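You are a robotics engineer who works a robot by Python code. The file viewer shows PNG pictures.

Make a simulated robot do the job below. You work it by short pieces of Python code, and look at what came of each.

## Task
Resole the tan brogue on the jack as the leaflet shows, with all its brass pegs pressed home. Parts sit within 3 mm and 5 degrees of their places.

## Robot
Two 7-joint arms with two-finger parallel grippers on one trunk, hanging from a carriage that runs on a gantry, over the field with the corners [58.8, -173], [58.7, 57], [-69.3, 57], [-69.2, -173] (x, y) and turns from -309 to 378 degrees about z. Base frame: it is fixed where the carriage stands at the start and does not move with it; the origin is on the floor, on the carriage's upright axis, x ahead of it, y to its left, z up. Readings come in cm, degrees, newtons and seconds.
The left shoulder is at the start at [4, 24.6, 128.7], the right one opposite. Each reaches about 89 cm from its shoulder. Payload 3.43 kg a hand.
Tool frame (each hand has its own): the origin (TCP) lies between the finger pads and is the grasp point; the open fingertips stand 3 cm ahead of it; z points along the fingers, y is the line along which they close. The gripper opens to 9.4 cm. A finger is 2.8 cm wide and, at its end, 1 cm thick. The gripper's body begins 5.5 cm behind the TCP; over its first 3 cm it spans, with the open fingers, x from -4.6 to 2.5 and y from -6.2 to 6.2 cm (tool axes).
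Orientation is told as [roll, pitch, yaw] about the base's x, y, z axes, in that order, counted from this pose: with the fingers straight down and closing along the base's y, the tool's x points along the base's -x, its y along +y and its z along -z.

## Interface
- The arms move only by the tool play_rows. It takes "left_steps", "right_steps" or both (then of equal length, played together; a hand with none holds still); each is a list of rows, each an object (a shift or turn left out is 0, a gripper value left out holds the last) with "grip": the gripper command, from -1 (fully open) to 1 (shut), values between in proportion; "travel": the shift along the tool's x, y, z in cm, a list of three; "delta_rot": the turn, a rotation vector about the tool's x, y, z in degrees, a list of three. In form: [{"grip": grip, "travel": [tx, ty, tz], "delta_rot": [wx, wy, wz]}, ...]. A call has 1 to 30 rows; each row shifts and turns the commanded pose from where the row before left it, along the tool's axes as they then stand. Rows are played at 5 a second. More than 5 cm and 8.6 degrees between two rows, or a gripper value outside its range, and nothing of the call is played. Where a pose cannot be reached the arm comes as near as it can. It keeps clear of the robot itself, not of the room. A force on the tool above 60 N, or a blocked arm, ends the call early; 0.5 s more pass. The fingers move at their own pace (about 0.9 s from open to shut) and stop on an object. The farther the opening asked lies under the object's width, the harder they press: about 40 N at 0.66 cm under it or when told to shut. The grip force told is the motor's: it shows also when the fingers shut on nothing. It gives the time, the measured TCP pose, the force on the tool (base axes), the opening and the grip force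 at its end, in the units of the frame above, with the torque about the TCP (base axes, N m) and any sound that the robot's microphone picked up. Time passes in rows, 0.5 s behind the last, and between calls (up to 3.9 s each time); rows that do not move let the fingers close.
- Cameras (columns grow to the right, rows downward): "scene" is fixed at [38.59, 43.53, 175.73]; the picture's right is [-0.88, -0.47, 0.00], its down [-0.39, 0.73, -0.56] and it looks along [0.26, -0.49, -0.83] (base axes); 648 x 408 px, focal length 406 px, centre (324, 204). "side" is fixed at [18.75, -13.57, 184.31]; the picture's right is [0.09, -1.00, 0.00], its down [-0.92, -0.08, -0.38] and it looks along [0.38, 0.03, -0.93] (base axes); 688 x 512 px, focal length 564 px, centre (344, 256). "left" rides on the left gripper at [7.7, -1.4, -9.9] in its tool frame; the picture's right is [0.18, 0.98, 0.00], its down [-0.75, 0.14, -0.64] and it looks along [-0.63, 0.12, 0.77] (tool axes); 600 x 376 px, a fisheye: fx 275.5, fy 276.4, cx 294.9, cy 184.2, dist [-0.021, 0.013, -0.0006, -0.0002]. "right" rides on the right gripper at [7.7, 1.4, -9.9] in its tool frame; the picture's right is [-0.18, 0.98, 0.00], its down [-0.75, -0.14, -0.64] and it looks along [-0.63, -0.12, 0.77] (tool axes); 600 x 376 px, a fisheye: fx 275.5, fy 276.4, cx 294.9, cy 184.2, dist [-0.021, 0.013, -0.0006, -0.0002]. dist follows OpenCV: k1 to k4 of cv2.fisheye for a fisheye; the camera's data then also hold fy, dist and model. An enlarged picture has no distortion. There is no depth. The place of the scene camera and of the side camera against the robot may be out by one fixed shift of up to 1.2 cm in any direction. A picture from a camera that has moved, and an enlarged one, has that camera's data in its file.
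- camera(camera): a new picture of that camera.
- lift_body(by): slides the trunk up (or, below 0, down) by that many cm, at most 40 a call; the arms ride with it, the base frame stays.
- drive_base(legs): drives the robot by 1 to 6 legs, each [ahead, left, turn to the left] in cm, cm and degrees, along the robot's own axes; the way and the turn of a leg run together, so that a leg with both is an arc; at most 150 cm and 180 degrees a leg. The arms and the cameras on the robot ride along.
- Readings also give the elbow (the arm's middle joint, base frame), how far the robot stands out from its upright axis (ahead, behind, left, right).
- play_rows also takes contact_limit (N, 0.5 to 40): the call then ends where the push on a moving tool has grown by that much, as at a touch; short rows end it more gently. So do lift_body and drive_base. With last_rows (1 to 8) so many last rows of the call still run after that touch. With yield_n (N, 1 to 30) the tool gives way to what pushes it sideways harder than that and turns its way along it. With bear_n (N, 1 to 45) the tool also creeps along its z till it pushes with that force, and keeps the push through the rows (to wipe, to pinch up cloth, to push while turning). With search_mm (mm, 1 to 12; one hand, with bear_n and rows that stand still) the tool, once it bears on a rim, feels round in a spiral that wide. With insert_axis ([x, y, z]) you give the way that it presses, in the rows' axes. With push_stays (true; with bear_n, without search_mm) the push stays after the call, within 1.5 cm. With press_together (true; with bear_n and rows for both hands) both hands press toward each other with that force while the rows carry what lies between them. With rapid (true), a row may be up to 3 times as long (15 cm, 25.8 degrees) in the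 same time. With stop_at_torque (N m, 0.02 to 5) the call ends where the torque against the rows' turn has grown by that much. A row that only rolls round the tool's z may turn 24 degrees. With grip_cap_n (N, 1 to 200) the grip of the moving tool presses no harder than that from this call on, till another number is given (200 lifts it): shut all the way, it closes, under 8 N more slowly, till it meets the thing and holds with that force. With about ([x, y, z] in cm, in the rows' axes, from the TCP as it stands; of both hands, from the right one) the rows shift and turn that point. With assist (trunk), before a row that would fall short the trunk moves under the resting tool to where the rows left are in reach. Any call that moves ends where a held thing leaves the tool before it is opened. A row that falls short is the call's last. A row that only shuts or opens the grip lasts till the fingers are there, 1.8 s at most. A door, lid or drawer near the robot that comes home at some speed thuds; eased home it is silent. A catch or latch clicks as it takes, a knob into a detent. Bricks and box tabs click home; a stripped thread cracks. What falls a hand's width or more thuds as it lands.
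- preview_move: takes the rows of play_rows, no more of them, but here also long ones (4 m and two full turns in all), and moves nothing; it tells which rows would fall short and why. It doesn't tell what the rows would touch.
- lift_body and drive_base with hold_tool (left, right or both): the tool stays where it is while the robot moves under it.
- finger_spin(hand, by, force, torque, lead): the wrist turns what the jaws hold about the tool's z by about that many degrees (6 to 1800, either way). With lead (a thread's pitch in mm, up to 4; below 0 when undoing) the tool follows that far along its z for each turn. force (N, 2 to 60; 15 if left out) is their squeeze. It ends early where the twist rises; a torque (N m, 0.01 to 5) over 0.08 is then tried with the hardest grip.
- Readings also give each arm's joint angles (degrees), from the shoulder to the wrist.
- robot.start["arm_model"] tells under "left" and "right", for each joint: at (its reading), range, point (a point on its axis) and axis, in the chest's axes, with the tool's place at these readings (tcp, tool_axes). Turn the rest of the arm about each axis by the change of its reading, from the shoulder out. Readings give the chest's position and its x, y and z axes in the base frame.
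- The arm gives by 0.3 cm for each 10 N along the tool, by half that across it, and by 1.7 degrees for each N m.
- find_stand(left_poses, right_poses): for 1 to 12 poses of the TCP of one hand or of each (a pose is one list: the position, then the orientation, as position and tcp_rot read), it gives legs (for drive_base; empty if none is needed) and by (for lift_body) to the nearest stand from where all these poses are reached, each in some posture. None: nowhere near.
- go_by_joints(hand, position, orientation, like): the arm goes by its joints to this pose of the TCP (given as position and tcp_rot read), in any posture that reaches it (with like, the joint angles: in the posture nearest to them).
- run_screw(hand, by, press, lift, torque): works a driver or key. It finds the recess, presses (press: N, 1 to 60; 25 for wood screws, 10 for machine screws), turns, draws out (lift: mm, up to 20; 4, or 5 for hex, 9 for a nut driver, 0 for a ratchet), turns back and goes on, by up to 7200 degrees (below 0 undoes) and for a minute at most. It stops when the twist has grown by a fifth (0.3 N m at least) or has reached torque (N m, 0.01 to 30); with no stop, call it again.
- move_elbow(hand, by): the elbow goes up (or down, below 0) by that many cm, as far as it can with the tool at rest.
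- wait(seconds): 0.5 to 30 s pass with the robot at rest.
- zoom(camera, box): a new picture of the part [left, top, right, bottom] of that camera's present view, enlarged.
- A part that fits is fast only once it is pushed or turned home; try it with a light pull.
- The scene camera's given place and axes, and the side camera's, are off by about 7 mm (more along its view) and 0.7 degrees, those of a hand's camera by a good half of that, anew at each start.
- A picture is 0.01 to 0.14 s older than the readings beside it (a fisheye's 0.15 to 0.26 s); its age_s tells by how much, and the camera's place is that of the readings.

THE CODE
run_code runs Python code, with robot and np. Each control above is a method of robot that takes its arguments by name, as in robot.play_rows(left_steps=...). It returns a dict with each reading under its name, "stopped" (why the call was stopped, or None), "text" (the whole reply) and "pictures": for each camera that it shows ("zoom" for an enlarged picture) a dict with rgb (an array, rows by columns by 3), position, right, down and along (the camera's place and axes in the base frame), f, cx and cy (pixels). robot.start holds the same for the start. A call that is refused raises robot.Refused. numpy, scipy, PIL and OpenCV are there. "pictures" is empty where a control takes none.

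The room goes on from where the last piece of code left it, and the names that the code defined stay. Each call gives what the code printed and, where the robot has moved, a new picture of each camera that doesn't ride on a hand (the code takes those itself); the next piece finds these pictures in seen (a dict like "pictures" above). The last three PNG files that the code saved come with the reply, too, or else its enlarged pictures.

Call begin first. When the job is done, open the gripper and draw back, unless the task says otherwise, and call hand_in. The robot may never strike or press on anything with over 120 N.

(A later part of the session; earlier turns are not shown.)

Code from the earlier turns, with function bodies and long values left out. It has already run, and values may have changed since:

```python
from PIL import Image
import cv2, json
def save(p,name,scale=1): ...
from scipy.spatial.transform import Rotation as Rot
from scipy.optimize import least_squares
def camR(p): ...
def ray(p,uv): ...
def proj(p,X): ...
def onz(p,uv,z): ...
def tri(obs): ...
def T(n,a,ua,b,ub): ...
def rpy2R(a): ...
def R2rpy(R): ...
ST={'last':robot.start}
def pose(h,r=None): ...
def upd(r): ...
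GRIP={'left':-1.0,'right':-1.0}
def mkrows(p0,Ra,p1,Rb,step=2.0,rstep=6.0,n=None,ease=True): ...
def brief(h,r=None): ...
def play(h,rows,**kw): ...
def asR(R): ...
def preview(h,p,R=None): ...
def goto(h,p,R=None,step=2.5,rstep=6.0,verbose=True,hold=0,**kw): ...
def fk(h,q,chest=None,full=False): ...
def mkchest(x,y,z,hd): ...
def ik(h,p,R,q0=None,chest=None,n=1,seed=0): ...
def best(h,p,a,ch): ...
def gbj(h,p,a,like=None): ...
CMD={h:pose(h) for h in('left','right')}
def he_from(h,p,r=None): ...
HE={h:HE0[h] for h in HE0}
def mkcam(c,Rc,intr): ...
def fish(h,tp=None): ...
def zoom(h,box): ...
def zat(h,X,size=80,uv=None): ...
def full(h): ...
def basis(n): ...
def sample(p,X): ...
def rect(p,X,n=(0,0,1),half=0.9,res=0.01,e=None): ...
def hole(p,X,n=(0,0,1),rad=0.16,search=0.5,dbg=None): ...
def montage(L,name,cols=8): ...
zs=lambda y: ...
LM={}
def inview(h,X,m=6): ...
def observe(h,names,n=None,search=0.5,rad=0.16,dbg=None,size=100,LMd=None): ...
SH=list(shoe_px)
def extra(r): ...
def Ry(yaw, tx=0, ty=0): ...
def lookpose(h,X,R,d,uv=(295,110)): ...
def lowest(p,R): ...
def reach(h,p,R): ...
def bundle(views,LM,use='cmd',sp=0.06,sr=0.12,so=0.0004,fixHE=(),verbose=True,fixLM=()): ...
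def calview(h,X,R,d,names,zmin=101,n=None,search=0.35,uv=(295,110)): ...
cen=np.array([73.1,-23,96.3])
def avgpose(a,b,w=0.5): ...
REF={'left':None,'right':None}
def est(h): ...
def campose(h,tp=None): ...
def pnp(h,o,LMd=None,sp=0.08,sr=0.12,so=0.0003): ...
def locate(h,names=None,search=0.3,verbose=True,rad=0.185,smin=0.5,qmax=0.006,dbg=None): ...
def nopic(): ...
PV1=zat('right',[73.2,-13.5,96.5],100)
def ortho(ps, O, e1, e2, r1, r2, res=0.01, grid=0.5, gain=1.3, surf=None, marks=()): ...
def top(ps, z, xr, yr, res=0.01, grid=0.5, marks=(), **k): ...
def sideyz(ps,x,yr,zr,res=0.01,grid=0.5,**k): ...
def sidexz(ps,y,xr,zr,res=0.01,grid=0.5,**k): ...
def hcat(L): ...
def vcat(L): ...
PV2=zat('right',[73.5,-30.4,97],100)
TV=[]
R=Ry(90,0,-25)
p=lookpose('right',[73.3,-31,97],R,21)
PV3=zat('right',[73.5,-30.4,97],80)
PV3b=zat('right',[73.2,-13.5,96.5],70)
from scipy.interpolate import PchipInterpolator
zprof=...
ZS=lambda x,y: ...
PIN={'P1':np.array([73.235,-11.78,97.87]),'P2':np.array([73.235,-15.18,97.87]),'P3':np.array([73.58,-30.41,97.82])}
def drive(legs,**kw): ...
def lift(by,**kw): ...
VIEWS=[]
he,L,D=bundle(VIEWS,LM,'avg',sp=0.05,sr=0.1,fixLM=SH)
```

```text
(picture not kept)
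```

```python
HE.update(he)
def wait(s=0.5):
    r=upd(robot.wait(seconds=s)); e=extra(r)
    e=[x for x in e if 'mean' not in x]
    if e: print('  >>',e)
    return r
locate('left',search=0.6); wait(1); locate('left',search=0.6); wait(1); locate('left',search=0.6)
R=Ry(240,0,-10); p=lookpose('left',cen+[0,3,0],R,25); goto('left',p,R,hold=1); locate('left',search=0.6)
for i in range(3): wait(0.5); brief('left'); locate('left',search=0.6)
nopic()
```

```text
locate left 8 true-cmd [ 0.086  0.079 -0.062] [ 0.09 -0.06 -1.02] maxerr mrad 0.17
locate left 8 true-cmd [-0.009  0.139 -0.1  ] [-0.26  0.04 -0.06] maxerr mrad 0.23
locate left 8 true-cmd [-0.013  0.138 -0.1  ] [-0.25  0.04 -0.07] maxerr mrad 0.21
left pos [74.8, -15.83, 107.97] rot [0.0, -10.1, -120.3] F [0.0, 0.5, 0.0] T [-0.01, 0.03, -0.01] w 9.43 gf 0.0 q [91.5, 5.1, -111.7, 87.0, -60.6, 8.7, 52.7] stop None
locate left 8 true-cmd [-0.029  0.108 -0.053] [-0.08  0.09  0.5 ] maxerr mrad 0.19
left pos [74.81, -15.83, 107.99] rot [0.0, -10.1, -120.3] F [-0.2, -0.3, 0.2] T [-0.03, 0.04, 0.0] w 9.43 gf 0.0 q [91.5, 5.1, -111.7, 87.0, -60.6, 8.7, 52.7] stop None
locate left 8 true-cmd [ 0.009  0.102 -0.07 ] [-0.07  0.02 -0.26] maxerr mrad 0.18
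left pos [74.8, -15.83, 107.98] rot [0.0, -10.0, -120.3] F [0.2, -0.1, -0.3] T [-0.01, -0.01, -0.01] w 9.43 gf 0.0 q [91.5, 5.1, -111.7, 87.0, -60.6, 8.7, 52.7] stop None
locate left 8 true-cmd [ 0.     0.105 -0.064] [-0.06  0.01 -0.22] maxerr mrad 0.17
left pos [74.8, -15.82, 107.98] rot [0.0, -10.0, -120.3] F [0.7, 0.0, -0.8] T [0.0, 0.01, 0.02] w 9.43 gf 0.0 q [91.5, 5.1, -111.7, 87.0, -60.6, 8.7, 52.7] stop None
locate left 8 true-cmd [ 0.002  0.107 -0.067] [-0.06  0.01 -0.22] maxerr mrad 0.19
at 113 s; pictures: scene, side, none.png
```

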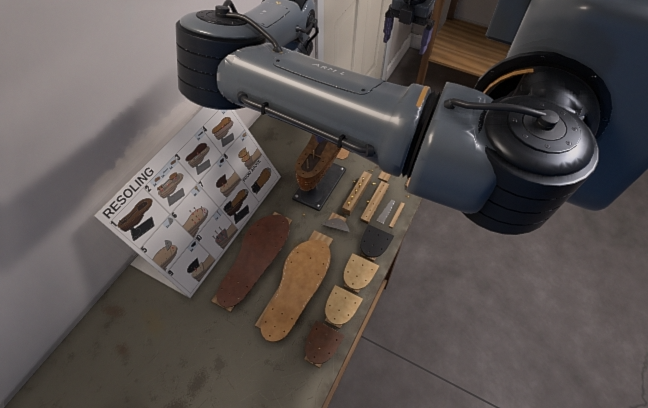

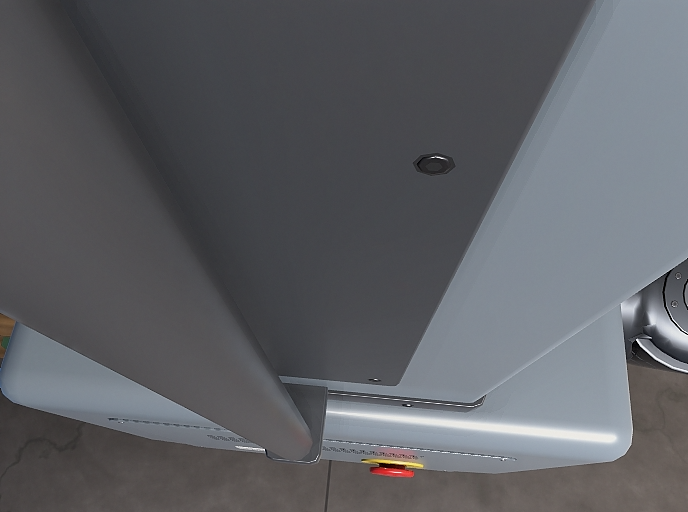

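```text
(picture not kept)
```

```python
def wait(s=0.5):
    r=upd(robot.wait(seconds=s)); ST['settled']=ST['last']; e=[x for x in extra(r) if 'mean' not in x]
    if e: print('  >>',e)
    return r
def settle():
    if ST.get('settled') is not ST['last']: wait(0.8)
def calview(h,X,R,d,names,zmin=101,n=None,search=0.45,uv=(295,110),rad=0.185,LMd=None,smin=0.5):
    p=lookpose(h,X,R,d,uv)
    while lowest(p,R)<zmin: d+=0.5; p=lookpose(h,X,R,d,uv)
    ok,t=reach(h,p,R)
    if not ok: print('skip',t[:110]); return
    goto(h,p,R,verbose=False); settle()
    o=observe(h,names,rad=rad,search=search,n=n,LMd=LMd); o={k:v for k,v in o.items() if v['q']<0.006 and v['s']>smin}
    VIEWS.append(dict(h=h,tp=pose(h),cmd=CMD[h],avg=avgpose(CMD[h],pose(h)),obs=o,q=ST['last'][h+'_joint angles'])); print(len(o),end=' ')
_zoom0=zoom
def zoom(h,box):
    settle(); return _zoom0(h,box)
_full0=full
def full(h):
    settle(); return _full0(h)
_obs0=observe
def observe(*a,**k):
    settle(); return _obs0(*a,**k)
VIEWS=[]
for yaw,tx,ty,d,dy in[(270,0,0,26,4),(270,0,-30,27,3),(270,-20,-5,25,2),(270,15,-15,25,2),(235,10,-15,25,2),(180,0,5,25,2),(180,-25,0,25,2),(140,-20,10,25,3),(110,-10,25,24,3),(180,-10,-10,25,5),(250,0,0,25,3),(315,0,-20,26,2),(350,10,-30,26,2),(300,0,0,26,2)]:
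    calview('left',cen+[0,dy,0],Ry(yaw,tx,ty),d,SH)
goto('left',[66,12,112],Ry(270),verbose=False)
goto('right',[68,-30,112],Ry(90),verbose=False)
for yaw,tx,ty,d,dy in[(90,0,-30,27,0),(90,-15,0,26,-3),(90,20,10,25,0),(45,10,-25,25,0),(10,0,-35,26,0),(10,0,5,25,-4),(90,0,0,26,-3),(135,-10,-20,25,0),(180,0,10,25,-3),(180,0,-10,25,0),(235,10,-10,25,2),(270,0,-10,26,4),(270,-12,20,24,2),(180,20,10,25,0),(90,0,20,24,-2)]:
    calview('right',cen+[0,dy,0],Ry(yaw,tx,ty),d,SH)
print()
for use in('cmd','tp','avg'):
    he,L,D=bundle(VIEWS,LM,use,sp=0.05,sr=0.1)
for k in L: print(k,L[k],L[k]-LM[k])
print(np.c_[D[:,:3],np.degrees(D[:,3:])])
nopic()
```

```text
9 9 7 7 6 7 8 7 8 8 8 8 skip left hand would fall short: row 1 (row 1: joint 5, 7 at its end (1 is at the shoulder); short by 0.4 cm and 3.
9 8 11 9 7 8 10 11 7 10 8 8 9 8 11 6 
cost 114.6 obs err mrad med/max 0.13001285826261433 0.5846944350971646
pose dev rms [0.061 0.081 0.059] [0.078 0.078 0.106]
left he [  7.858  -1.214 -10.071] +- [0.065 0.035 0.137] drot [-0.024  0.027  0.028]
right he [ 7.663  1.322 -9.761] +- [0.065 0.031 0.135] drot [ 0.042  0.068 -0.064]
cost 55.3 obs err mrad med/max 0.09308780516007586 0.5371193829063173
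pose dev rms [0.052 0.049 0.045] [0.031 0.027 0.064]
left he [  8.059  -1.212 -10.5  ] +- [0.06  0.034 0.126] drot [-0.021  0.04  -0.095]
right he [  7.873   1.406 -10.079] +- [0.061 0.03  0.124] drot [-0.015  0.021  0.034]
cost 51.6 obs err mrad med/max 0.0939156386844692 0.5403382801985652
pose dev rms [0.047 0.046 0.038] [0.04  0.043 0.063]
left he [  7.961  -1.214 -10.285] +- [0.06  0.033 0.126] drot [-0.024  0.032 -0.033]
right he [ 7.768  1.361 -9.923] +- [0.06  0.03  0.124] drot [ 0.016  0.044 -0.012]
H0 [73.277 -9.532 94.971] [ 0.042 -0.064  0.161]
H1f [ 75.717 -11.824  95.026] [ 0.03  -0.049  0.164]
H1n [ 70.837 -11.823  95.028] [ 0.059 -0.051  0.159]
H2f [ 75.866 -15.21   95.107] [ 0.029 -0.031  0.162]
H2n [ 70.686 -15.208  95.109] [ 0.06  -0.03   0.157]
S1f [ 77.356 -27.164  97.135] [0.017 0.039 0.143]
S1n [ 69.835 -27.16   97.138] [0.065 0.043 0.133]
S2f [ 77.255 -30.351  97.098] [0.018 0.059 0.142]
S2n [ 70.034 -30.347  97.102] [0.064 0.063 0.135]
Tf [ 74.665 -34.927  96.559] [0.035 0.096 0.146]
Tn [ 72.376 -34.928  96.555] [0.052 0.095 0.14 ]
[[ 0.001 -0.076  0.041 -0.017 -0.022  0.039]
 [-0.035  0.014 -0.054  0.049 -0.001  0.049]
 [ 0.004  0.048 -0.038  0.017  0.039 -0.037]
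 [-0.021  0.089 -0.017 -0.005 -0.019 -0.08 ]
 [ 0.03   0.073  0.012  0.055 -0.015 -0.087]
 [ 0.012  0.003 -0.034  0.007  0.024 -0.016]
 [-0.015  0.032 -0.051  0.044 -0.009 -0.019]
 [-0.037  0.018  0.001  0.005  0.061  0.025]
 [-0.021  0.061 -0.056  0.022  0.007 -0.048]
 [ 0.009 -0.017  0.007 -0.042 -0.029 -0.084]
 [ 0.075 -0.011  0.005  0.005 -0.013  0.049]
 [ 0.123 -0.026  0.052  0.006 -0.08   0.072]
 [-0.012  0.029  0.062 -0.04   0.071  0.151]
 [ 0.047  0.017  0.023 -0.053 -0.021  0.021]
 [-0.036 -0.055 -0.029  0.066  0.007 -0.032]
 [-0.059 -0.068  0.002  0.056  0.068 -0.079]
 [-0.045 -0.056  0.027 -0.103 -0.082  0.034]
 [ 0.081 -0.072 -0.061 -0.044  0.039  0.027]
 [ 0.014  0.007  0.05   0.04   0.017  0.04 ]
 [ 0.004 -0.002  0.018 -0.03  -0.049 -0.109]
 [-0.016  0.025 -0.003 -0.028  0.005 -0.073]
 [ 0.101  0.052 -0.079  0.055 -0.032  0.083]
 [-0.01  -0.027 -0.002 -0.022 -0.047 -0.014]
 [-0.039 -0.072  0.007  0.003  0.052 -0.01 ]
 [-0.008 -0.064 -0.003 -0.026 -0.009  0.044]
 [ 0.034  0.017  0.061 -0.024 -0.069 -0.065]
 [-0.029  0.018  0.016  0.013  0.02  -0.069]
 [-0.074  0.023  0.026  0.042  0.064  0.068]]
at 207 s; pictures: scene, side, none.png
```

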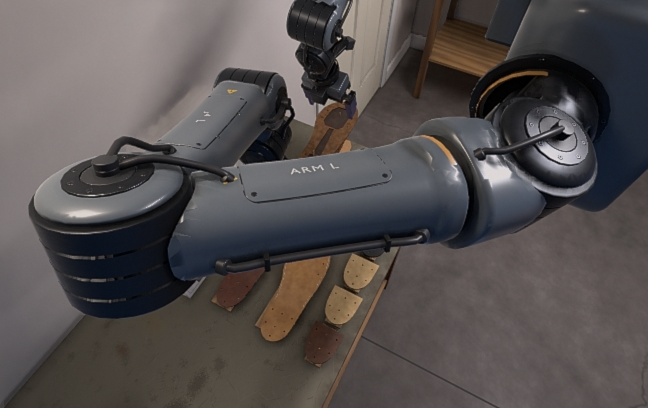

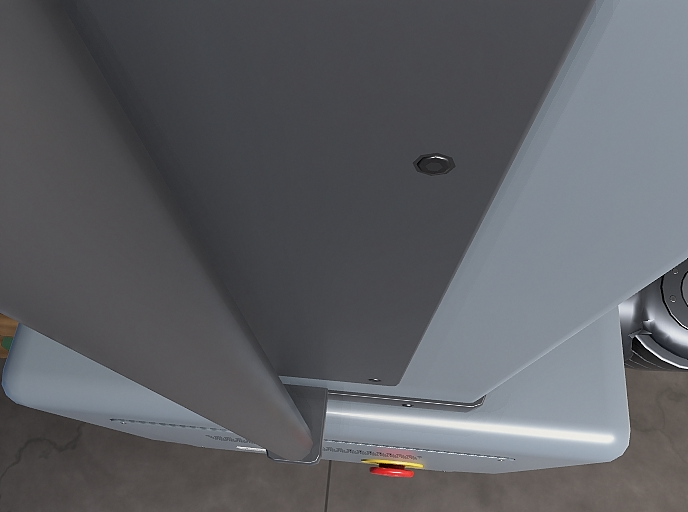

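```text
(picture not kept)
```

```python
LMold=dict(LM); HE.update(he); LM.update(L)
for yaw,ty,d,dx,dy,uv in[(90,0,38,0,0,(295,110)),(90,0,22,0,-4,(295,110)),(90,0,30,0,0,(200,110)),(90,0,30,0,0,(390,110)),(90,0,36,0,0,(295,70)),(90,0,21,0,7,(295,110)),(20,-15,36,0,0,(295,110)),(20,-15,20,0,-6,(295,110)),(20,-15,20,0,7,(295,110))]:
    calview('right',cen+[dx,dy,0],Ry(yaw,0,ty),d,SH,uv=uv,search=0.3)
goto('right',[62,-50,112],Ry(90),verbose=False)
for yaw,ty,d,dx,dy,uv in[(270,-10,38,0,2,(295,110)),(270,-10,21,0,8,(295,110)),(270,-10,30,0,3,(200,110)),(270,-10,30,0,3,(390,110)),(270,-10,21,0,-3,(295,110)),(270,-10,36,0,3,(295,150)),(270,-10,25,0,3,(295,110))]:
    calview('left',cen+[dx,dy,0],Ry(yaw,0,ty),d,SH,uv=uv,search=0.3)
print()
for use in('cmd','tp','avg'):
    he,L,D=bundle(VIEWS,LM,use,sp=0.05,sr=0.08); print('len',np.linalg.norm(L['Tf']-L['H0']))
for k in L: print(k,L[k],L[k]-LMold[k])
nopic()
```

```text
10   !! off target [ 0.224 -0.115  0.299] 0.45
9   !! off target [-0.209 -0.365  0.198] 0.37
8 7 9 5 skip right hand would fall short: row 2 (row 2: joint 4, 5 at its end (1 is at the shoulder); short by 2.0 cm and 7
7 9 10 8 7 7 4 9 8 
cost 211.5 obs err mrad med/max 0.1473285326670718 0.595530874552852
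pose dev rms [0.069 0.083 0.083] [0.073 0.057 0.097]
left he [  7.987  -1.241 -10.299] +- [0.032 0.028 0.059] drot [-0.019 -0.002  0.011]
right he [  7.801   1.331 -10.01 ] +- [0.027 0.025 0.057] drot [ 0.058  0.062 -0.092]
len 25.513528560827613
cost 89.1 obs err mrad med/max 0.09181488274706982 0.5572368863307506
pose dev rms [0.054 0.049 0.049] [0.032 0.026 0.054]
left he [  8.013  -1.209 -10.404] +- [0.028 0.027 0.055] drot [ 0.002  0.034 -0.078]
right he [  7.837   1.387 -10.013] +- [0.025 0.023 0.053] drot [-0.038 -0.008  0.024]
len 25.609508241759663
cost 84.3 obs err mrad med/max 0.09462655686688719 0.5607906588827933
pose dev rms [0.047 0.047 0.044] [0.035 0.032 0.056]
left he [  8.006  -1.224 -10.357] +- [0.028 0.026 0.053] drot [-0.012  0.012 -0.029]
right he [  7.823   1.358 -10.023] +- [0.025 0.023 0.052] drot [ 0.011  0.023 -0.026]
len 25.568342823245438
H0 [73.276 -9.49  94.972] [ 0.041 -0.022  0.162]
H1f [ 75.724 -11.789  95.027] [ 0.037 -0.015  0.165]
H1n [ 70.828 -11.789  95.029] [ 0.05  -0.017  0.161]
H2f [ 75.874 -15.186  95.109] [ 0.038 -0.007  0.164]
H2n [ 70.678 -15.185  95.111] [ 0.051 -0.008  0.16 ]
S1f [ 77.373 -27.18   97.142] [0.034 0.023 0.15 ]
S1n [ 69.828 -27.178  97.146] [0.058 0.025 0.142]
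S2f [ 77.273 -30.378  97.104] [0.036 0.033 0.148]
S2n [ 70.027 -30.376  97.109] [0.058 0.035 0.142]
Tf [ 74.673 -34.971  96.56 ] [0.044 0.053 0.148]
Tn [ 72.377 -34.972  96.559] [0.053 0.051 0.144]
at 253 s; pictures: scene, side, none.png
```

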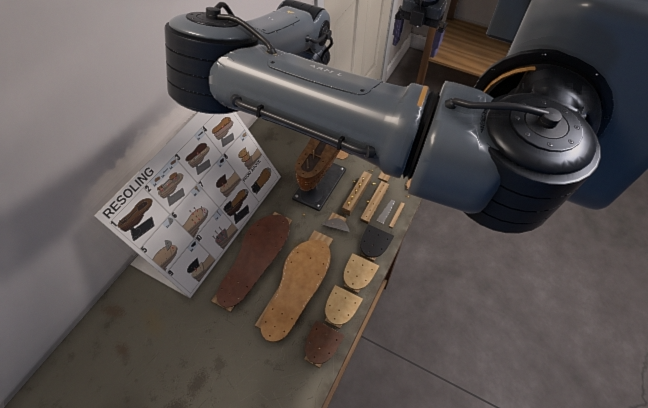

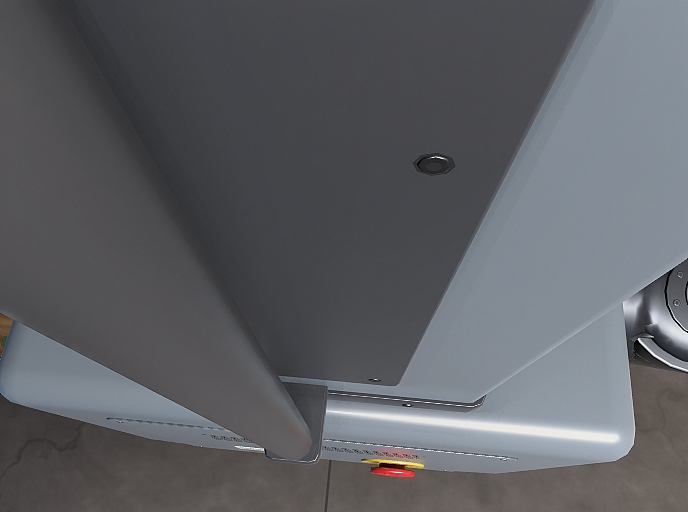

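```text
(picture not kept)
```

```python
HE.update(he); LM.update(L); CALV=VIEWS
def simfit(A,B,scale=True):
    A=np.array(A);B=np.array(B); a=A.mean(0);b=B.mean(0); U,S,Vt=np.linalg.svd((B-b).T@(A-a)); Dm=np.diag([1,1,np.sign(np.linalg.det(U@Vt))]); R=U@Dm@Vt
    s=(S*np.diag(Dm)).sum()/((A-a)**2).sum() if scale else 1.; return s,R,b-s*R@a
s_,R_,t_=simfit([LMold[k] for k in SH],[LM[k] for k in SH]); o2n=lambda X:s_*np.array(X,float)@R_.T+t_
for k in PIN: PIN[k]=o2n(PIN[k])
print(PIN)
def est(h):
    if REF[h] is not None and REF[h][0] is ST['last']: return REF[h][1]
    m=pose(h)
    return avgpose(CMD[h],m,0.7) if np.linalg.norm(CMD[h][0]-m[0])<0.35 else m
def w2g(w): return float(np.clip(1-2*w/9.4,-1,1))
def grip(h,w,n=1,**kw):
    GRIP[h]=w2g(w); r=play(h,[{'grip':GRIP[h]}]*n,**kw); print(h,'width',r[h+'_grip_width'],'gf',r[h+'_grasp_force'],'F',r[h+'_wrist_force']); return r
goto('left',[62,8,112],Ry(270),verbose=False)
goto('right',[58,-24,104],Ry(0)); grip('right',0)
tip=np.array([58,-24,101.]); R=Ry(270,0,-45); p=lookpose('left',tip+[0,0,1],R,22,(295,100)); print(p,reach('left',p,R))
goto('left',p,R)
F1=zat('left',tip+[0,0,1.5],100); F0=zat('right',tip,100)
goto('right',[58,-24,104],Ry(90)); F2=zat('left',tip+[0,0,1.5],100)
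def toolview(p,tp,plane,off=0,r1=(-2.5,2.5),r2=(-2,3.8),res=0.01,grid=0.5,gain=2,**k):
    t,R=tp
    if plane=='xz': return ortho(p,t+R[:,1]*off,R[:,0],R[:,2],r1,r2,res,grid,gain,**k)
    if plane=='yz': return ortho(p,t+R[:,0]*off,R[:,1],R[:,2],r1,r2,res,grid,gain,**k)
    return ortho(p,t+R[:,2]*off,R[:,1],-R[:,0],r1,r2,res,grid,gain,**k)
save(hcat([toolview(F1,F0['tp'],'xz',0.6),toolview(F2,est('right'),'yz',-1.4),toolview(F0,F0['tp'],'yz',1.4)]),'a0.png')
```

```text
{'P1': array([ 73.276, -11.799,  98.024]), 'P2': array([ 73.277, -15.189,  98.022]), 'P3': array([ 73.626, -30.375,  97.963])}
  >> ['right hand out of reach, approached as far as the arm can: row 15 (row 15: joint 5, 7 at its end (1 is at the shoulder); short by 1.7 cm and 6.0 degrees)']
  !! off target [ 0.38 -2.7   0.67] 9.01
right pos [58.38, -26.7, 104.67] rot [0.4, 0.3, 9.0] F [-0.3, -0.8, 0.7] T [-0.02, 0.02, -0.02] w 9.39 gf 0.0 q [70.6, 39.5, -99.2, 131.2, -83.3, -25.3, 172.2] stop None
right width 0.02 gf 27.7 F [0.7, 0.1, -0.1]
[ 57.761 -16.724 108.784] (True, 'every row is in reach')
left pos [57.74, -16.58, 108.85] rot [0.1, -44.7, -90.1] F [0.4, 0.8, 0.2] T [0.0, 0.0, 0.02] w 9.43 gf 0.1 q [75.6, 32.2, -113.8, 127.9, -22.4, -22.4, 71.0] stop None
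  !! off target [ 0.21 -2.65  0.74] 8.9
right pos [58.21, -26.65, 104.74] rot [0.1, -0.2, 98.9] F [1.1, 0.1, 0.3] T [0.0, 0.0, 0.03] w 0.02 gf 27.7 q [85.7, 35.0, -117.5, 131.9, -69.0, -22.0, 84.6] stop None
at 269 s; pictures: scene, side, a0.png
```

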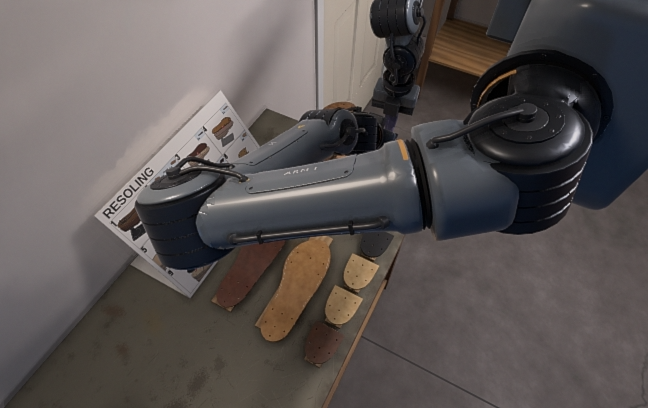

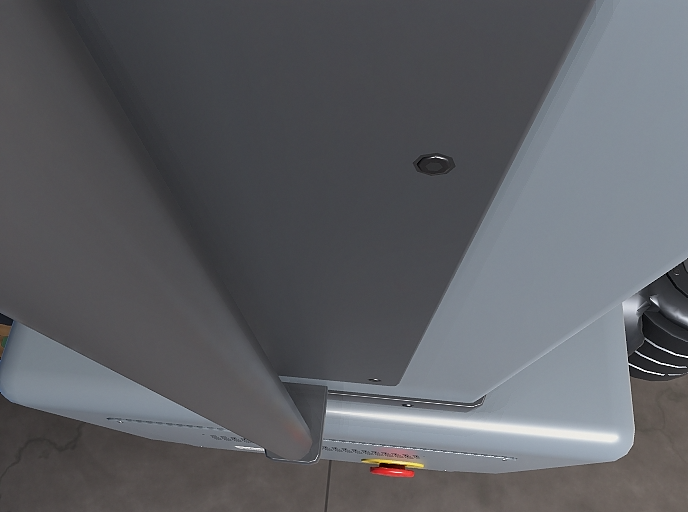

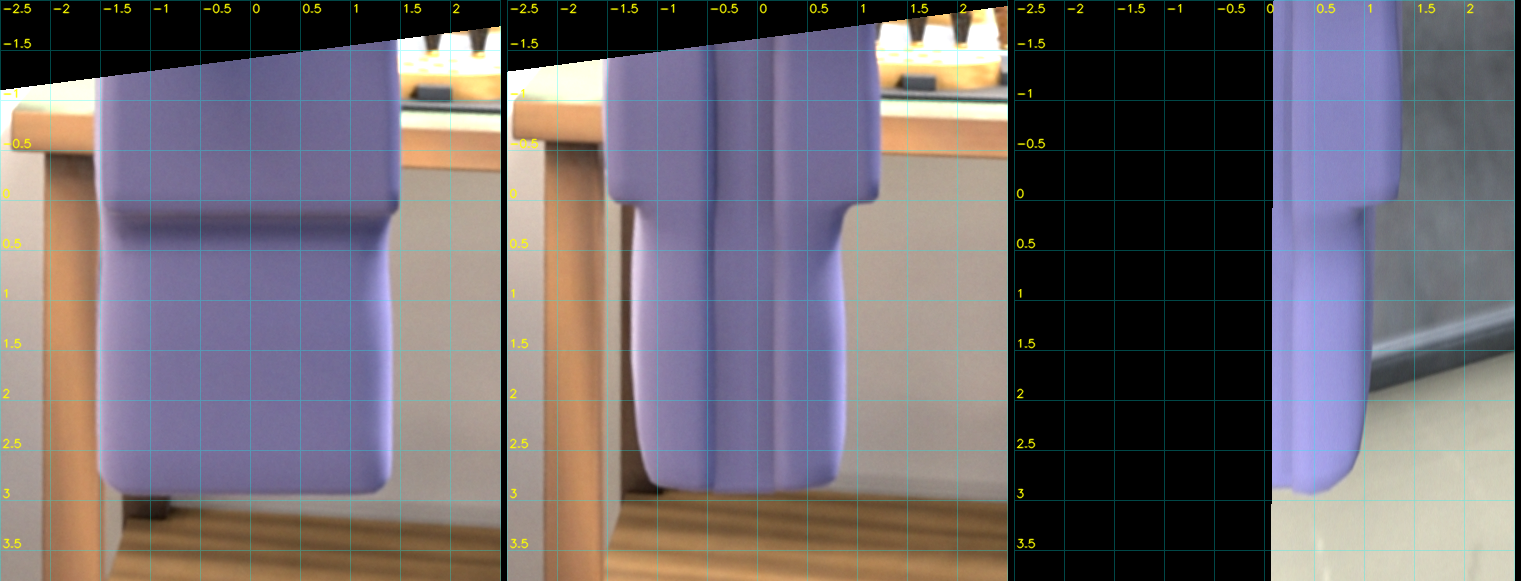

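```python
CMD['right']=pose('right')
class Short(Exception): pass
def goto(h,p,R=None,step=2.5,rstep=6.0,verbose=False,hold=0,check=True,**kw):
    p0,Ra=CMD[h]; Rb=Ra if R is None else asR(R); p=np.array(p,float)
    if check and (np.linalg.norm(p-p0)>1.5 or Rot.from_matrix(Ra.T@Rb).magnitude()>0.05):
        ok,t=reach(h,p,Rb)
        if not ok: raise Short(t)
    rows=mkrows(p0,Ra,p,Rb,step,rstep)+[{'travel':[0,0,0]}]*hold
    for i in range(0,len(rows),30):
        r=play(h,rows[i:i+30],**kw)
        if r.get('stopped') or 'out of reach' in r['text']:
            CMD[h]=pose(h); brief(h)
            if 'contact_limit' not in kw: raise Short(r['text'] if not r.get('stopped') else r['stopped'])
            return r
    CMD[h]=(p,Rb)
    pm,Rm=pose(h); e=np.linalg.norm(pm-p); ea=np.degrees(Rot.from_matrix(Rm.T@Rb).magnitude())
    if e>0.45 or ea>1.2: print('  !! off target',pm-p,round(ea,2))
    if verbose: brief(h)
    return r
goto('left',[62,12,112],Ry(270)); grip('right',9.4)
off=np.array([0.45,0.8,0.35])
for i in range(6): LM['B%d'%(i+1)]=np.array([55.89,-14.5-2.353*i,81.05])+off
LM['HC1']=np.array([48.79,-30.6,80.9])+off; LM['HC2']=np.array([48.82,-34.0,80.95])+off
LM['TPf']=np.array([63.25,-8.67,80.2])+off; LM['TPn']=np.array([60.94,-9.08,80.27])+off
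BL=['B%d'%i for i in range(1,7)]; VIEWS=[]
names=BL+['HC1','HC2','TPf','TPn']
def wide(h,X,size=200): return zat(h,X,size)
W=[]
for X,yaw,tx,ty,d in[([55,-25,81],90,0,15,27),([54,-25,81],60,0,-10,26),([55,-24,81],135,0,0,26),([56,-20,81],200,0,10,26),([55,-24,81],260,0,0,27),([57,-14,81],90,0,15,25),([57,-14,81],45,0,0,25)]:
    calview('right',X,Ry(yaw,tx,ty),d,names,zmin=87,search=0.8,rad=0.17,smin=0.1)
    print({k:(v['X'].round(2).tolist(),round(v['r'],3)) for k,v in VIEWS[-1]['obs'].items() if k in('B1','B6','HC1','TPf')})
he,L,D=bundle(VIEWS,LM,'avg',sp=0.05,sr=0.06,fixHE=('right',))
for k in L: print(k,L[k])
nopic()
```

```text
right width 9.37 gf 0.0 F [-0.3, -0.9, 0.2]
8 {'B1': ([56.37, -13.62, 81.4], np.float64(0.148)), 'B6': ([56.39, -25.43, 81.4], np.float64(0.149)), 'HC1': ([49.39, -29.87, 81.25], np.float64(0.189))}
10 {'B1': ([56.4, -13.71, 81.4], np.float64(0.147)), 'B6': ([56.41, -25.49, 81.4], np.float64(0.151)), 'HC1': ([49.32, -30.01, 81.25], np.float64(0.19)), 'TPf': ([63.95, -7.4, 80.55], np.float64(0.187))}
9 {'B1': ([56.36, -13.56, 81.4], np.float64(0.145)), 'B6': ([56.37, -25.36, 81.4], np.float64(0.149)), 'HC1': ([49.47, -29.85, 81.25], np.float64(0.185)), 'TPf': ([63.64, -7.33, 80.55], np.float64(0.192))}
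9 {'B1': ([56.39, -13.65, 81.4], np.float64(0.147)), 'B6': ([56.42, -25.45, 81.4], np.float64(0.149)), 'HC1': ([49.53, -29.79, 81.25], np.float64(0.183)), 'TPf': ([63.66, -7.61, 80.55], np.float64(0.191))}
8 {'B1': ([56.34, -13.73, 81.4], np.float64(0.147)), 'B6': ([56.37, -25.54, 81.4], np.float64(0.148)), 'HC1': ([49.45, -29.81, 81.25], np.float64(0.183))}
7 {'B1': ([56.36, -13.78, 81.4], np.float64(0.147)), 'TPf': ([63.73, -7.76, 80.55], np.float64(0.193))}
8 {'B1': ([56.41, -13.75, 81.4], np.float64(0.149)), 'B6': ([56.42, -25.55, 81.4], np.float64(0.149)), 'TPf': ([63.88, -7.71, 80.55], np.float64(0.193))}
cost 8.4 obs err mrad med/max 0.08062103213141236 0.20775349470839893
pose dev rms [0.018 0.052 0.017] [0.018 0.008 0.045]
right he [  7.823   1.358 -10.023] +- [0. 0. 0.] drot [-0.  0.  0.]
B1 [ 56.318 -13.742  81.485]
B2 [ 56.322 -16.093  81.488]
B3 [ 56.327 -18.444  81.49 ]
B4 [ 56.333 -20.797  81.493]
B5 [ 56.338 -23.15   81.494]
B6 [ 56.343 -25.503  81.493]
HC1 [ 49.339 -29.937  81.079]
HC2 [ 49.347 -33.345  81.084]
TPf [63.54  -7.893 80.973]
TPn [61.285 -8.323 80.971]
at 300 s; pictures: scene, side, none.png
```

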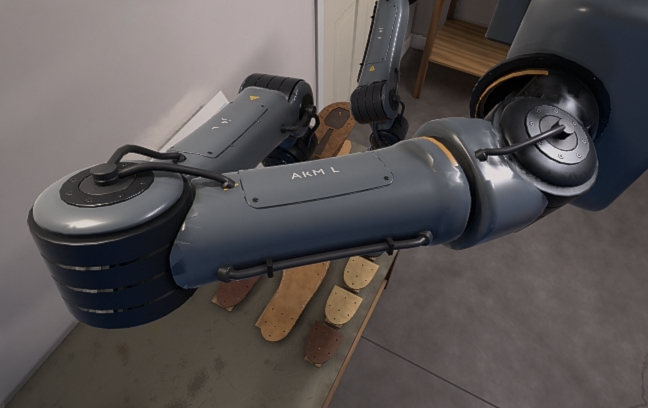

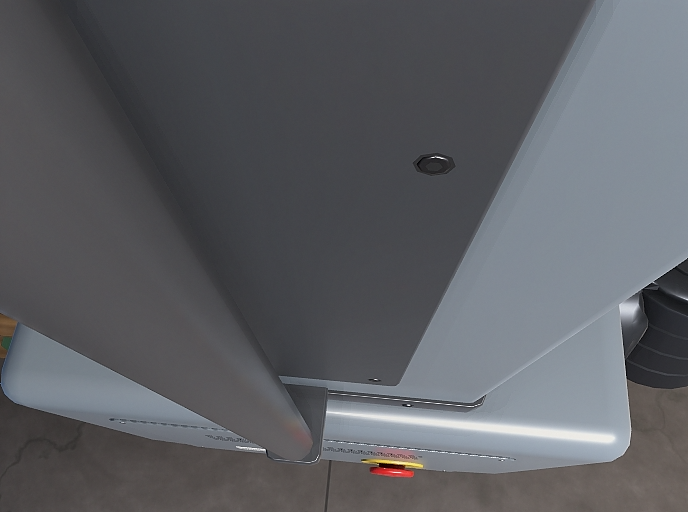

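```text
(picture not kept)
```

```python
LM.update(L)
def locB(h,**k): return locate(h,BL+k.pop('more',[]),rad=0.15,smin=0.2,**k)
def look(h,X,R,d,uv=(295,90),zmin=86):
    p=lookpose(h,X,R,d,uv)
    while lowest(p,R)<zmin: d+=0.5; p=lookpose(h,X,R,d,uv)
    goto(h,p,R); settle()
look('right',[57,-25,80],Ry(90,0,15),26,(295,80)); locB('right')
Wa=[zat('right',X,130) for X in([52,-20,80],[60,-20,80],[52,-30,80],[60,-30,80])]
save(top(Wa,80.15,(46,66),(-38,-12),0.02,1),'a0.png')
look('right',[51.5,-19,80.3],Ry(15,0,-35),22,(295,110),zmin=84.5); print(CMD['right'][0]); locB('right')
Wb=zat('right',[51.5,-19,80.3],140); save(np.rot90(Wb['rgb'],2),'a1.png',1.5)
```

```text
locate right 6 true-cmd [ 0.123  0.054 -0.055] [ 0.21 -0.12 -0.13] maxerr mrad 0.17
Traceback (most recent call last):
  File "code27", line 11, in <module>
    look('right',[51.5,-19,80.3],Ry(15,0,-35),22,(295,110),zmin=84.5); print(CMD['right'][0]); locB('right')
    ~~~~^^^^^^^^^^^^^^^^^^^^^^^^^^^^^^^^^^^^^^^^^^^^^^^^^^^^^^^^^^^^^
  File "code27", line 7, in look
    goto(h,p,R); settle()
    ~~~~^^^^^^^
  File "code26", line 8, in goto
    if not ok: raise Short(t)
               ^^^^^^^^^^^^^^
Short: right hand would fall short: row 3 (row 3: joint 3 at its end (1 is at the shoulder); short by 3.3 cm and 21.0 degrees; another posture of the arm reaches the last pose; with assist the robot looks for a place from which the rows are in reach)
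at 303 s; pictures: scene, side, a0.png
```

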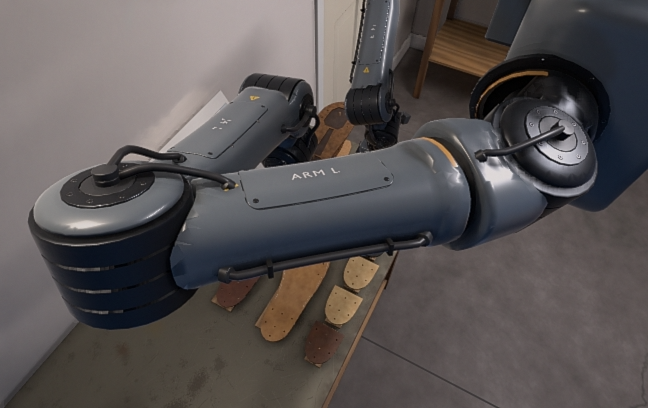

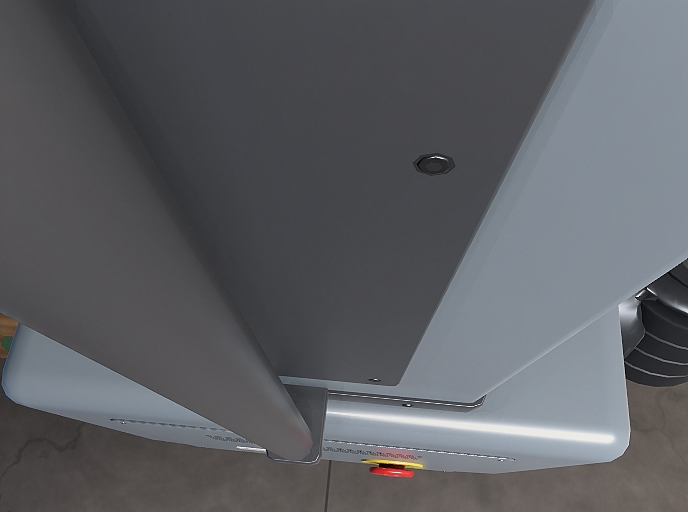

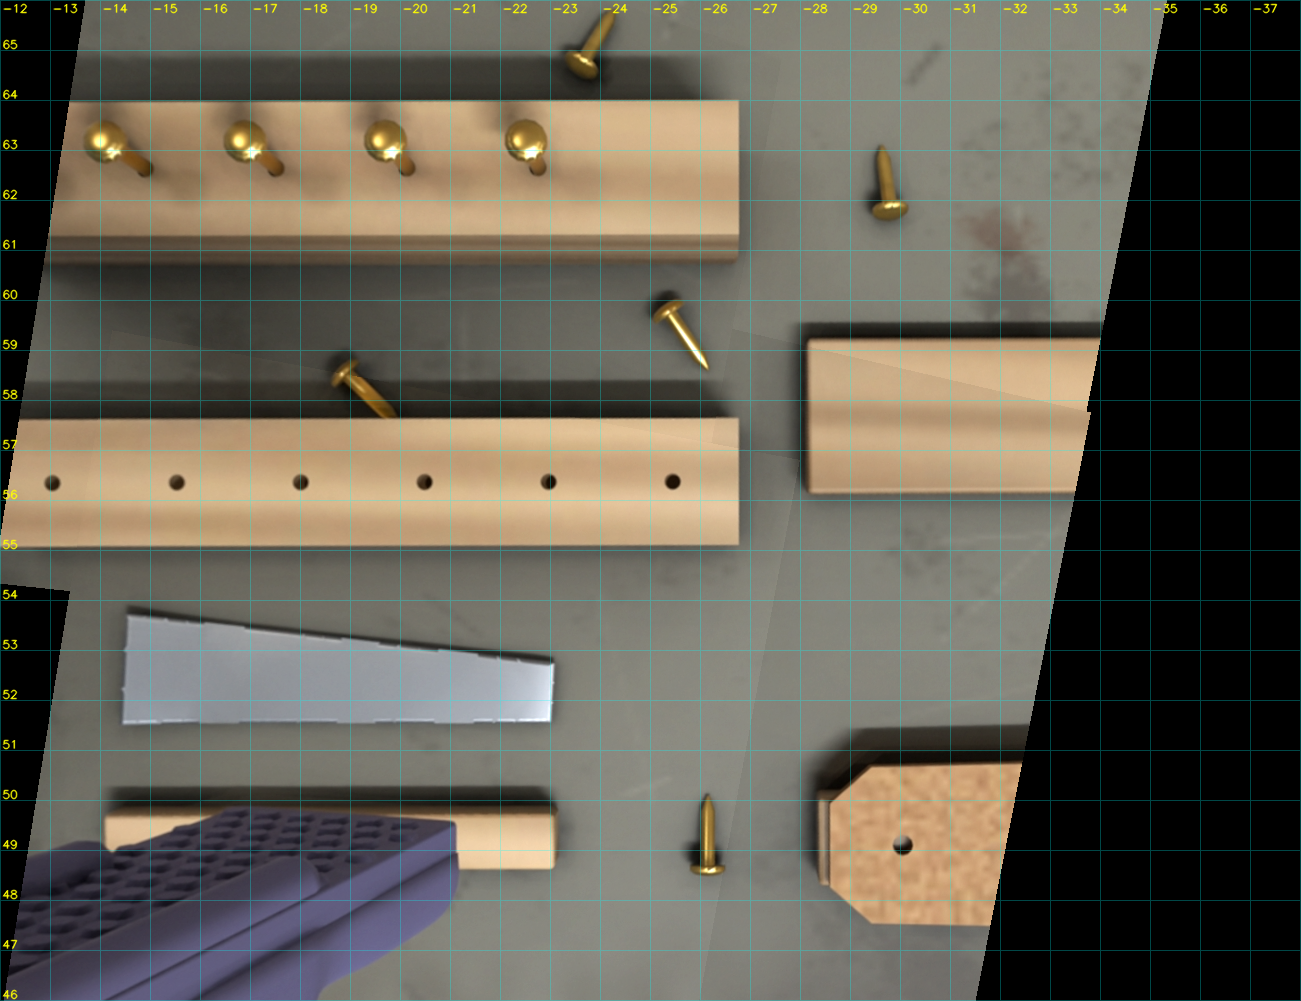

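```python
for yaw,ty in[(30,-15),(40,-15),(50,-20),(15,0)]:
    try:
        look('right',[52.3,-19,80.3],Ry(yaw,0,ty),20,(295,140),zmin=85); print(yaw,ty,CMD['right'][0]); break
    except Short as e: print('short',yaw,ty)
locB('right')
Wb=zat('right',[52.3,-19,80.3],140)
save(vcat([sideyz(Wb,51.56,(-24,-13.5),(79.3,81.5),0.008),top(Wb,80.2,(50.5,54.5),(-24,-13.5),0.008)]),'a0.png')
goto('right',CMD['right'][0]+[0,0,5])
goto('right',[62,-46,96],Ry(90,0,0))
look('right',[72.5,-33,80.3],Ry(90,0,-10),24,(295,110),zmin=85) if False else None
R=Ry(90,0,-15); p=lookpose('right',[72.5,-33,80.3],R,25,(295,130)); print(p,lowest(p,R))
```

```text
30 -15 [ 46.906 -21.353  88.335]
locate right 5 true-cmd [0.117 0.012 0.06 ] [ 0.12 -0.17 -0.15] maxerr mrad 0.13
  !! off target [0.404 0.093 0.225] 0.45
[ 71.763 -39.997  90.715] 87.45452122473948
at 310 s; pictures: scene, side, a0.png
```

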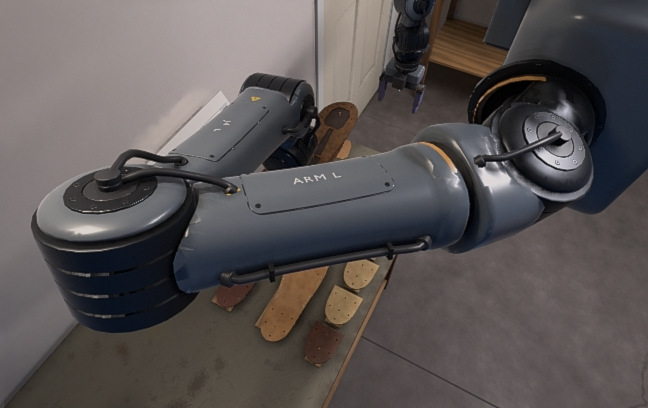

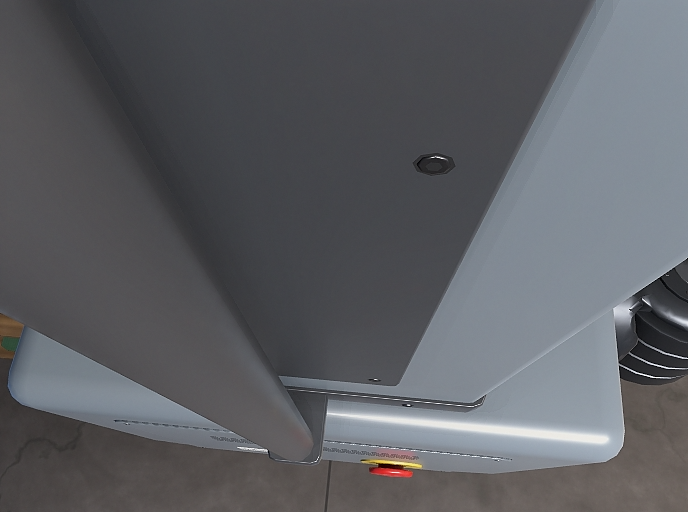

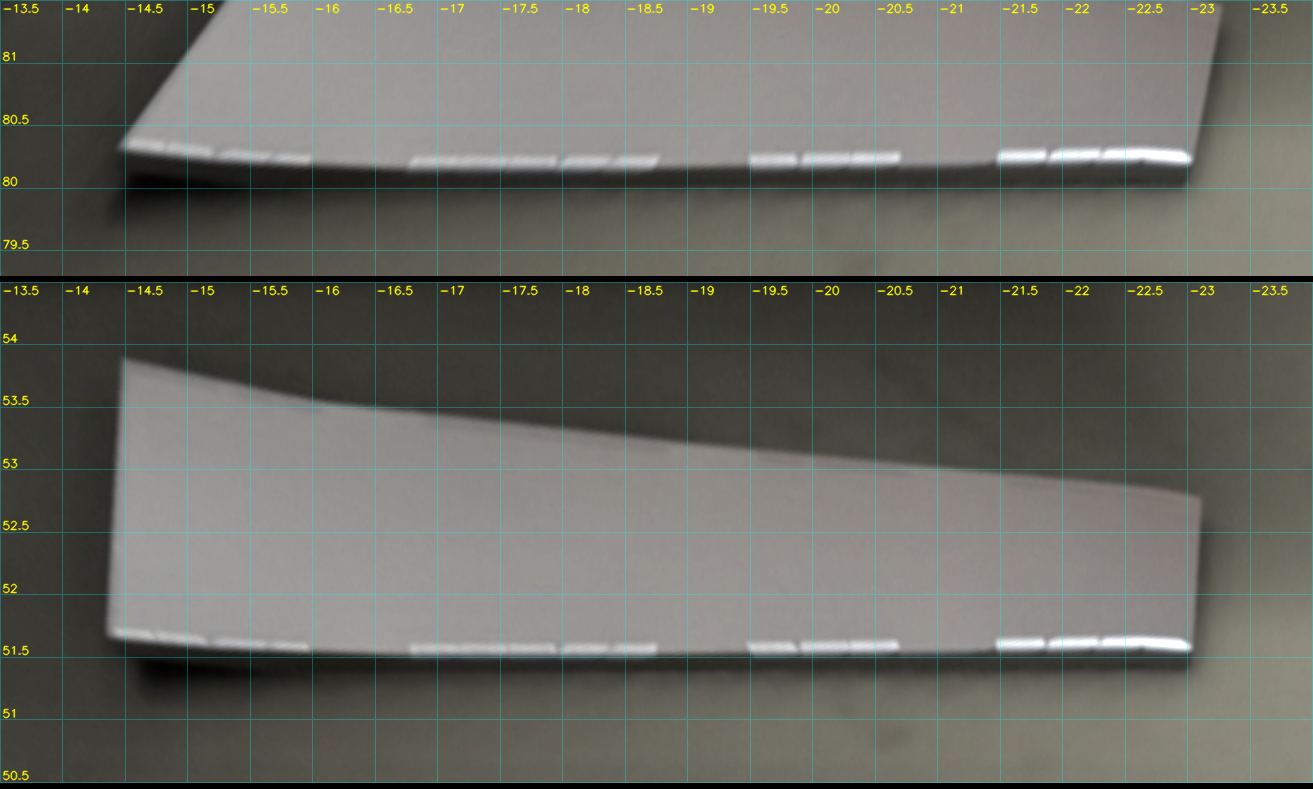

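```python
goto('right',[72.5,-47,96],Ry(90,0,-10)); goto('right',[72.5,-45,89],Ry(90,0,-15))
Wc=zat('right',[72.5,-33,80.3],130); f=full('right')
d=hole(Wc,[73.0,-34.3,80.3],rad=0.19,search=1.0); print(d)
save(top(Wc,80.3,(67,78),(-40,-27),0.0125,1),'a0.png'); save(np.rot90(f['rgb'],2),'a1.png',1.5)
goto('right',[58,-46,92],Ry(60,0,-20)); f2=full('right'); Wd=zat('right',[73,-30,88],220); save(np.rot90(Wd['rgb'],2),'a2.png',1.3)
Wd2=zat('right',[72.5,-33,80.3],100)
d2=hole(Wd2,d['X'],rad=0.19,search=0.6); print(d2, tri([(Wc,d['uv']),(Wd2,d2['uv'])]))
```

```text
{'X': array([ 74.071, -34.335,  80.3  ]), 'uv': array([215.474, 277.853]), 'r': np.float64(0.186287991833933), 'q': np.float64(0.0015436543698657168), 's': np.float64(1.1371759430409418)}
{'X': array([ 74.202, -34.386,  80.3  ]), 'uv': array([206.968, 309.495]), 'r': np.float64(0.1900979160380835), 'q': np.float64(0.0008917579948944266), 's': np.float64(0.9943371586279744)} (array([ 74.044, -34.523,  80.435]), [0.00789601807352398, 0.007896018073514905])
at 316 s; pictures: scene, side, a0.png, a1.png, a2.png
```

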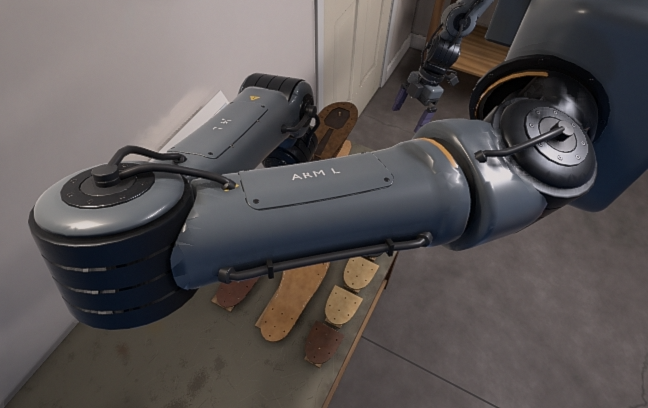

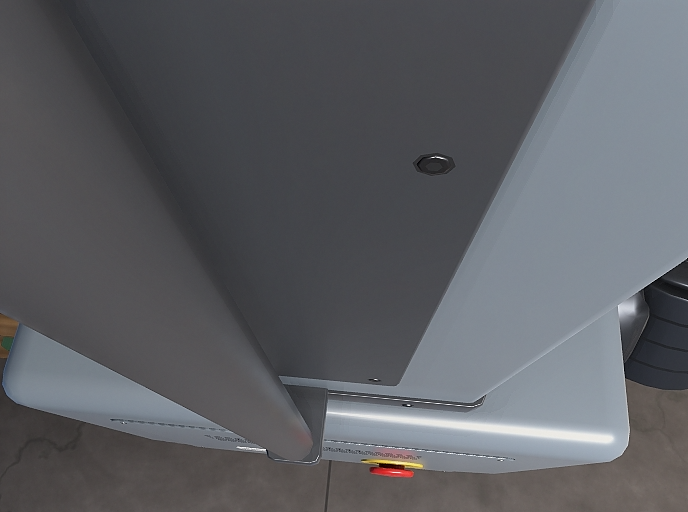

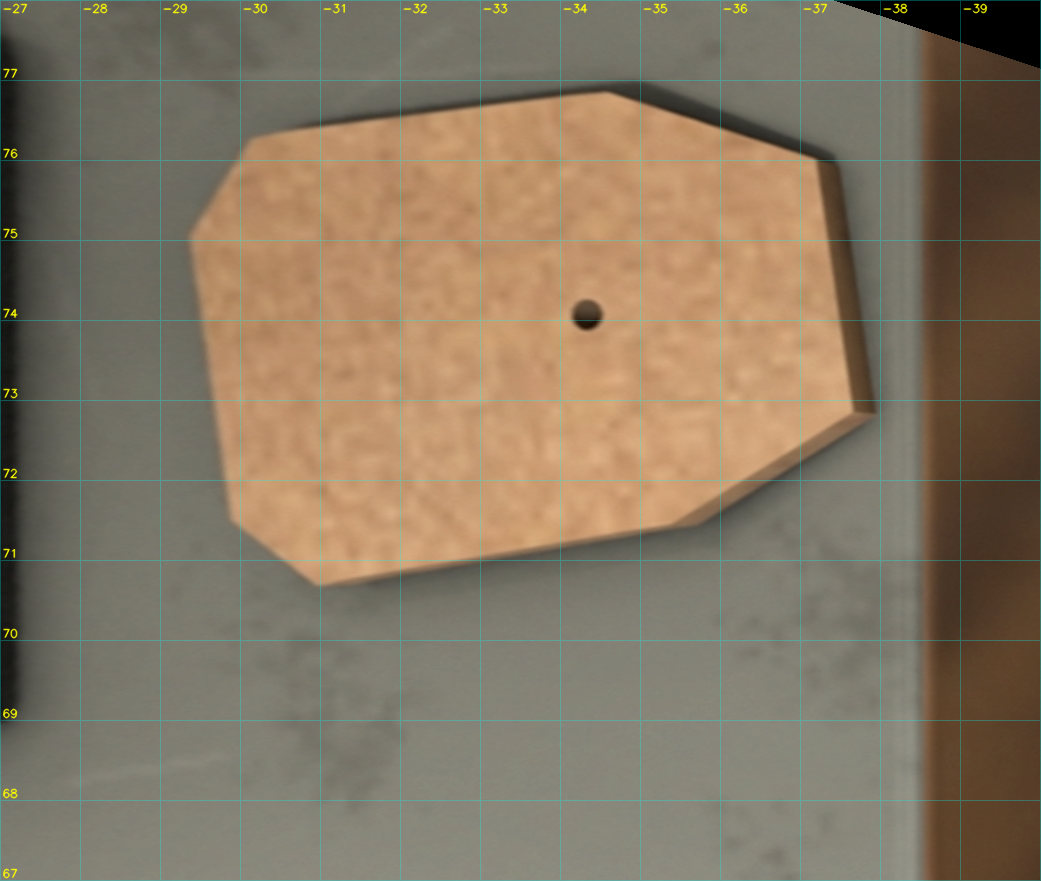

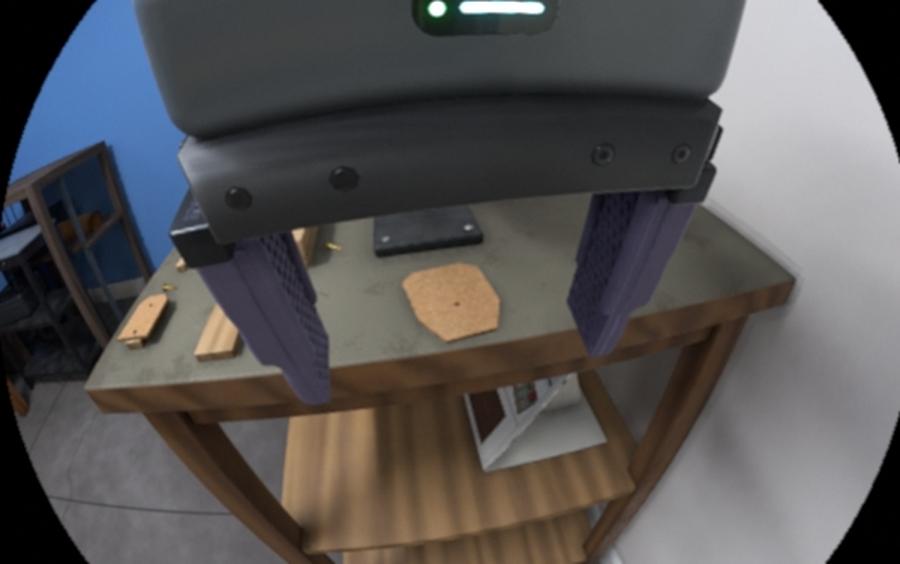

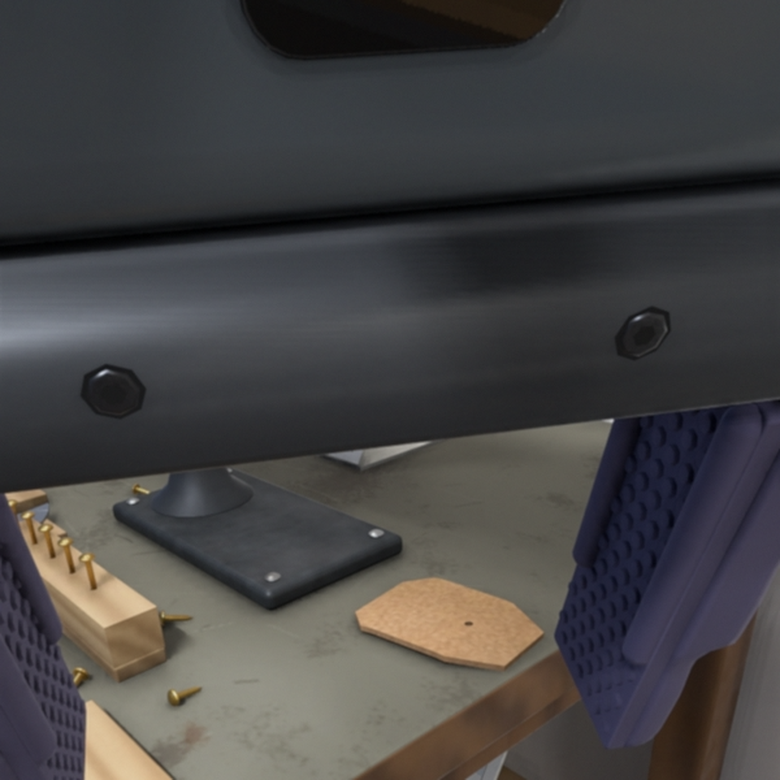

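```python
goto('right',[60,-36,96],Ry(30,0,-35))
Wd=zat('right',[73,-31,90],220)
save(sideyz(Wd,73.3,(-42,-20),(80,100),0.025,1,gain=2),'a0.png'); print(Wd['position'])
```

```text
[ 48.859 -41.019  99.701]
at 319 s; pictures: scene, side, a0.png
```

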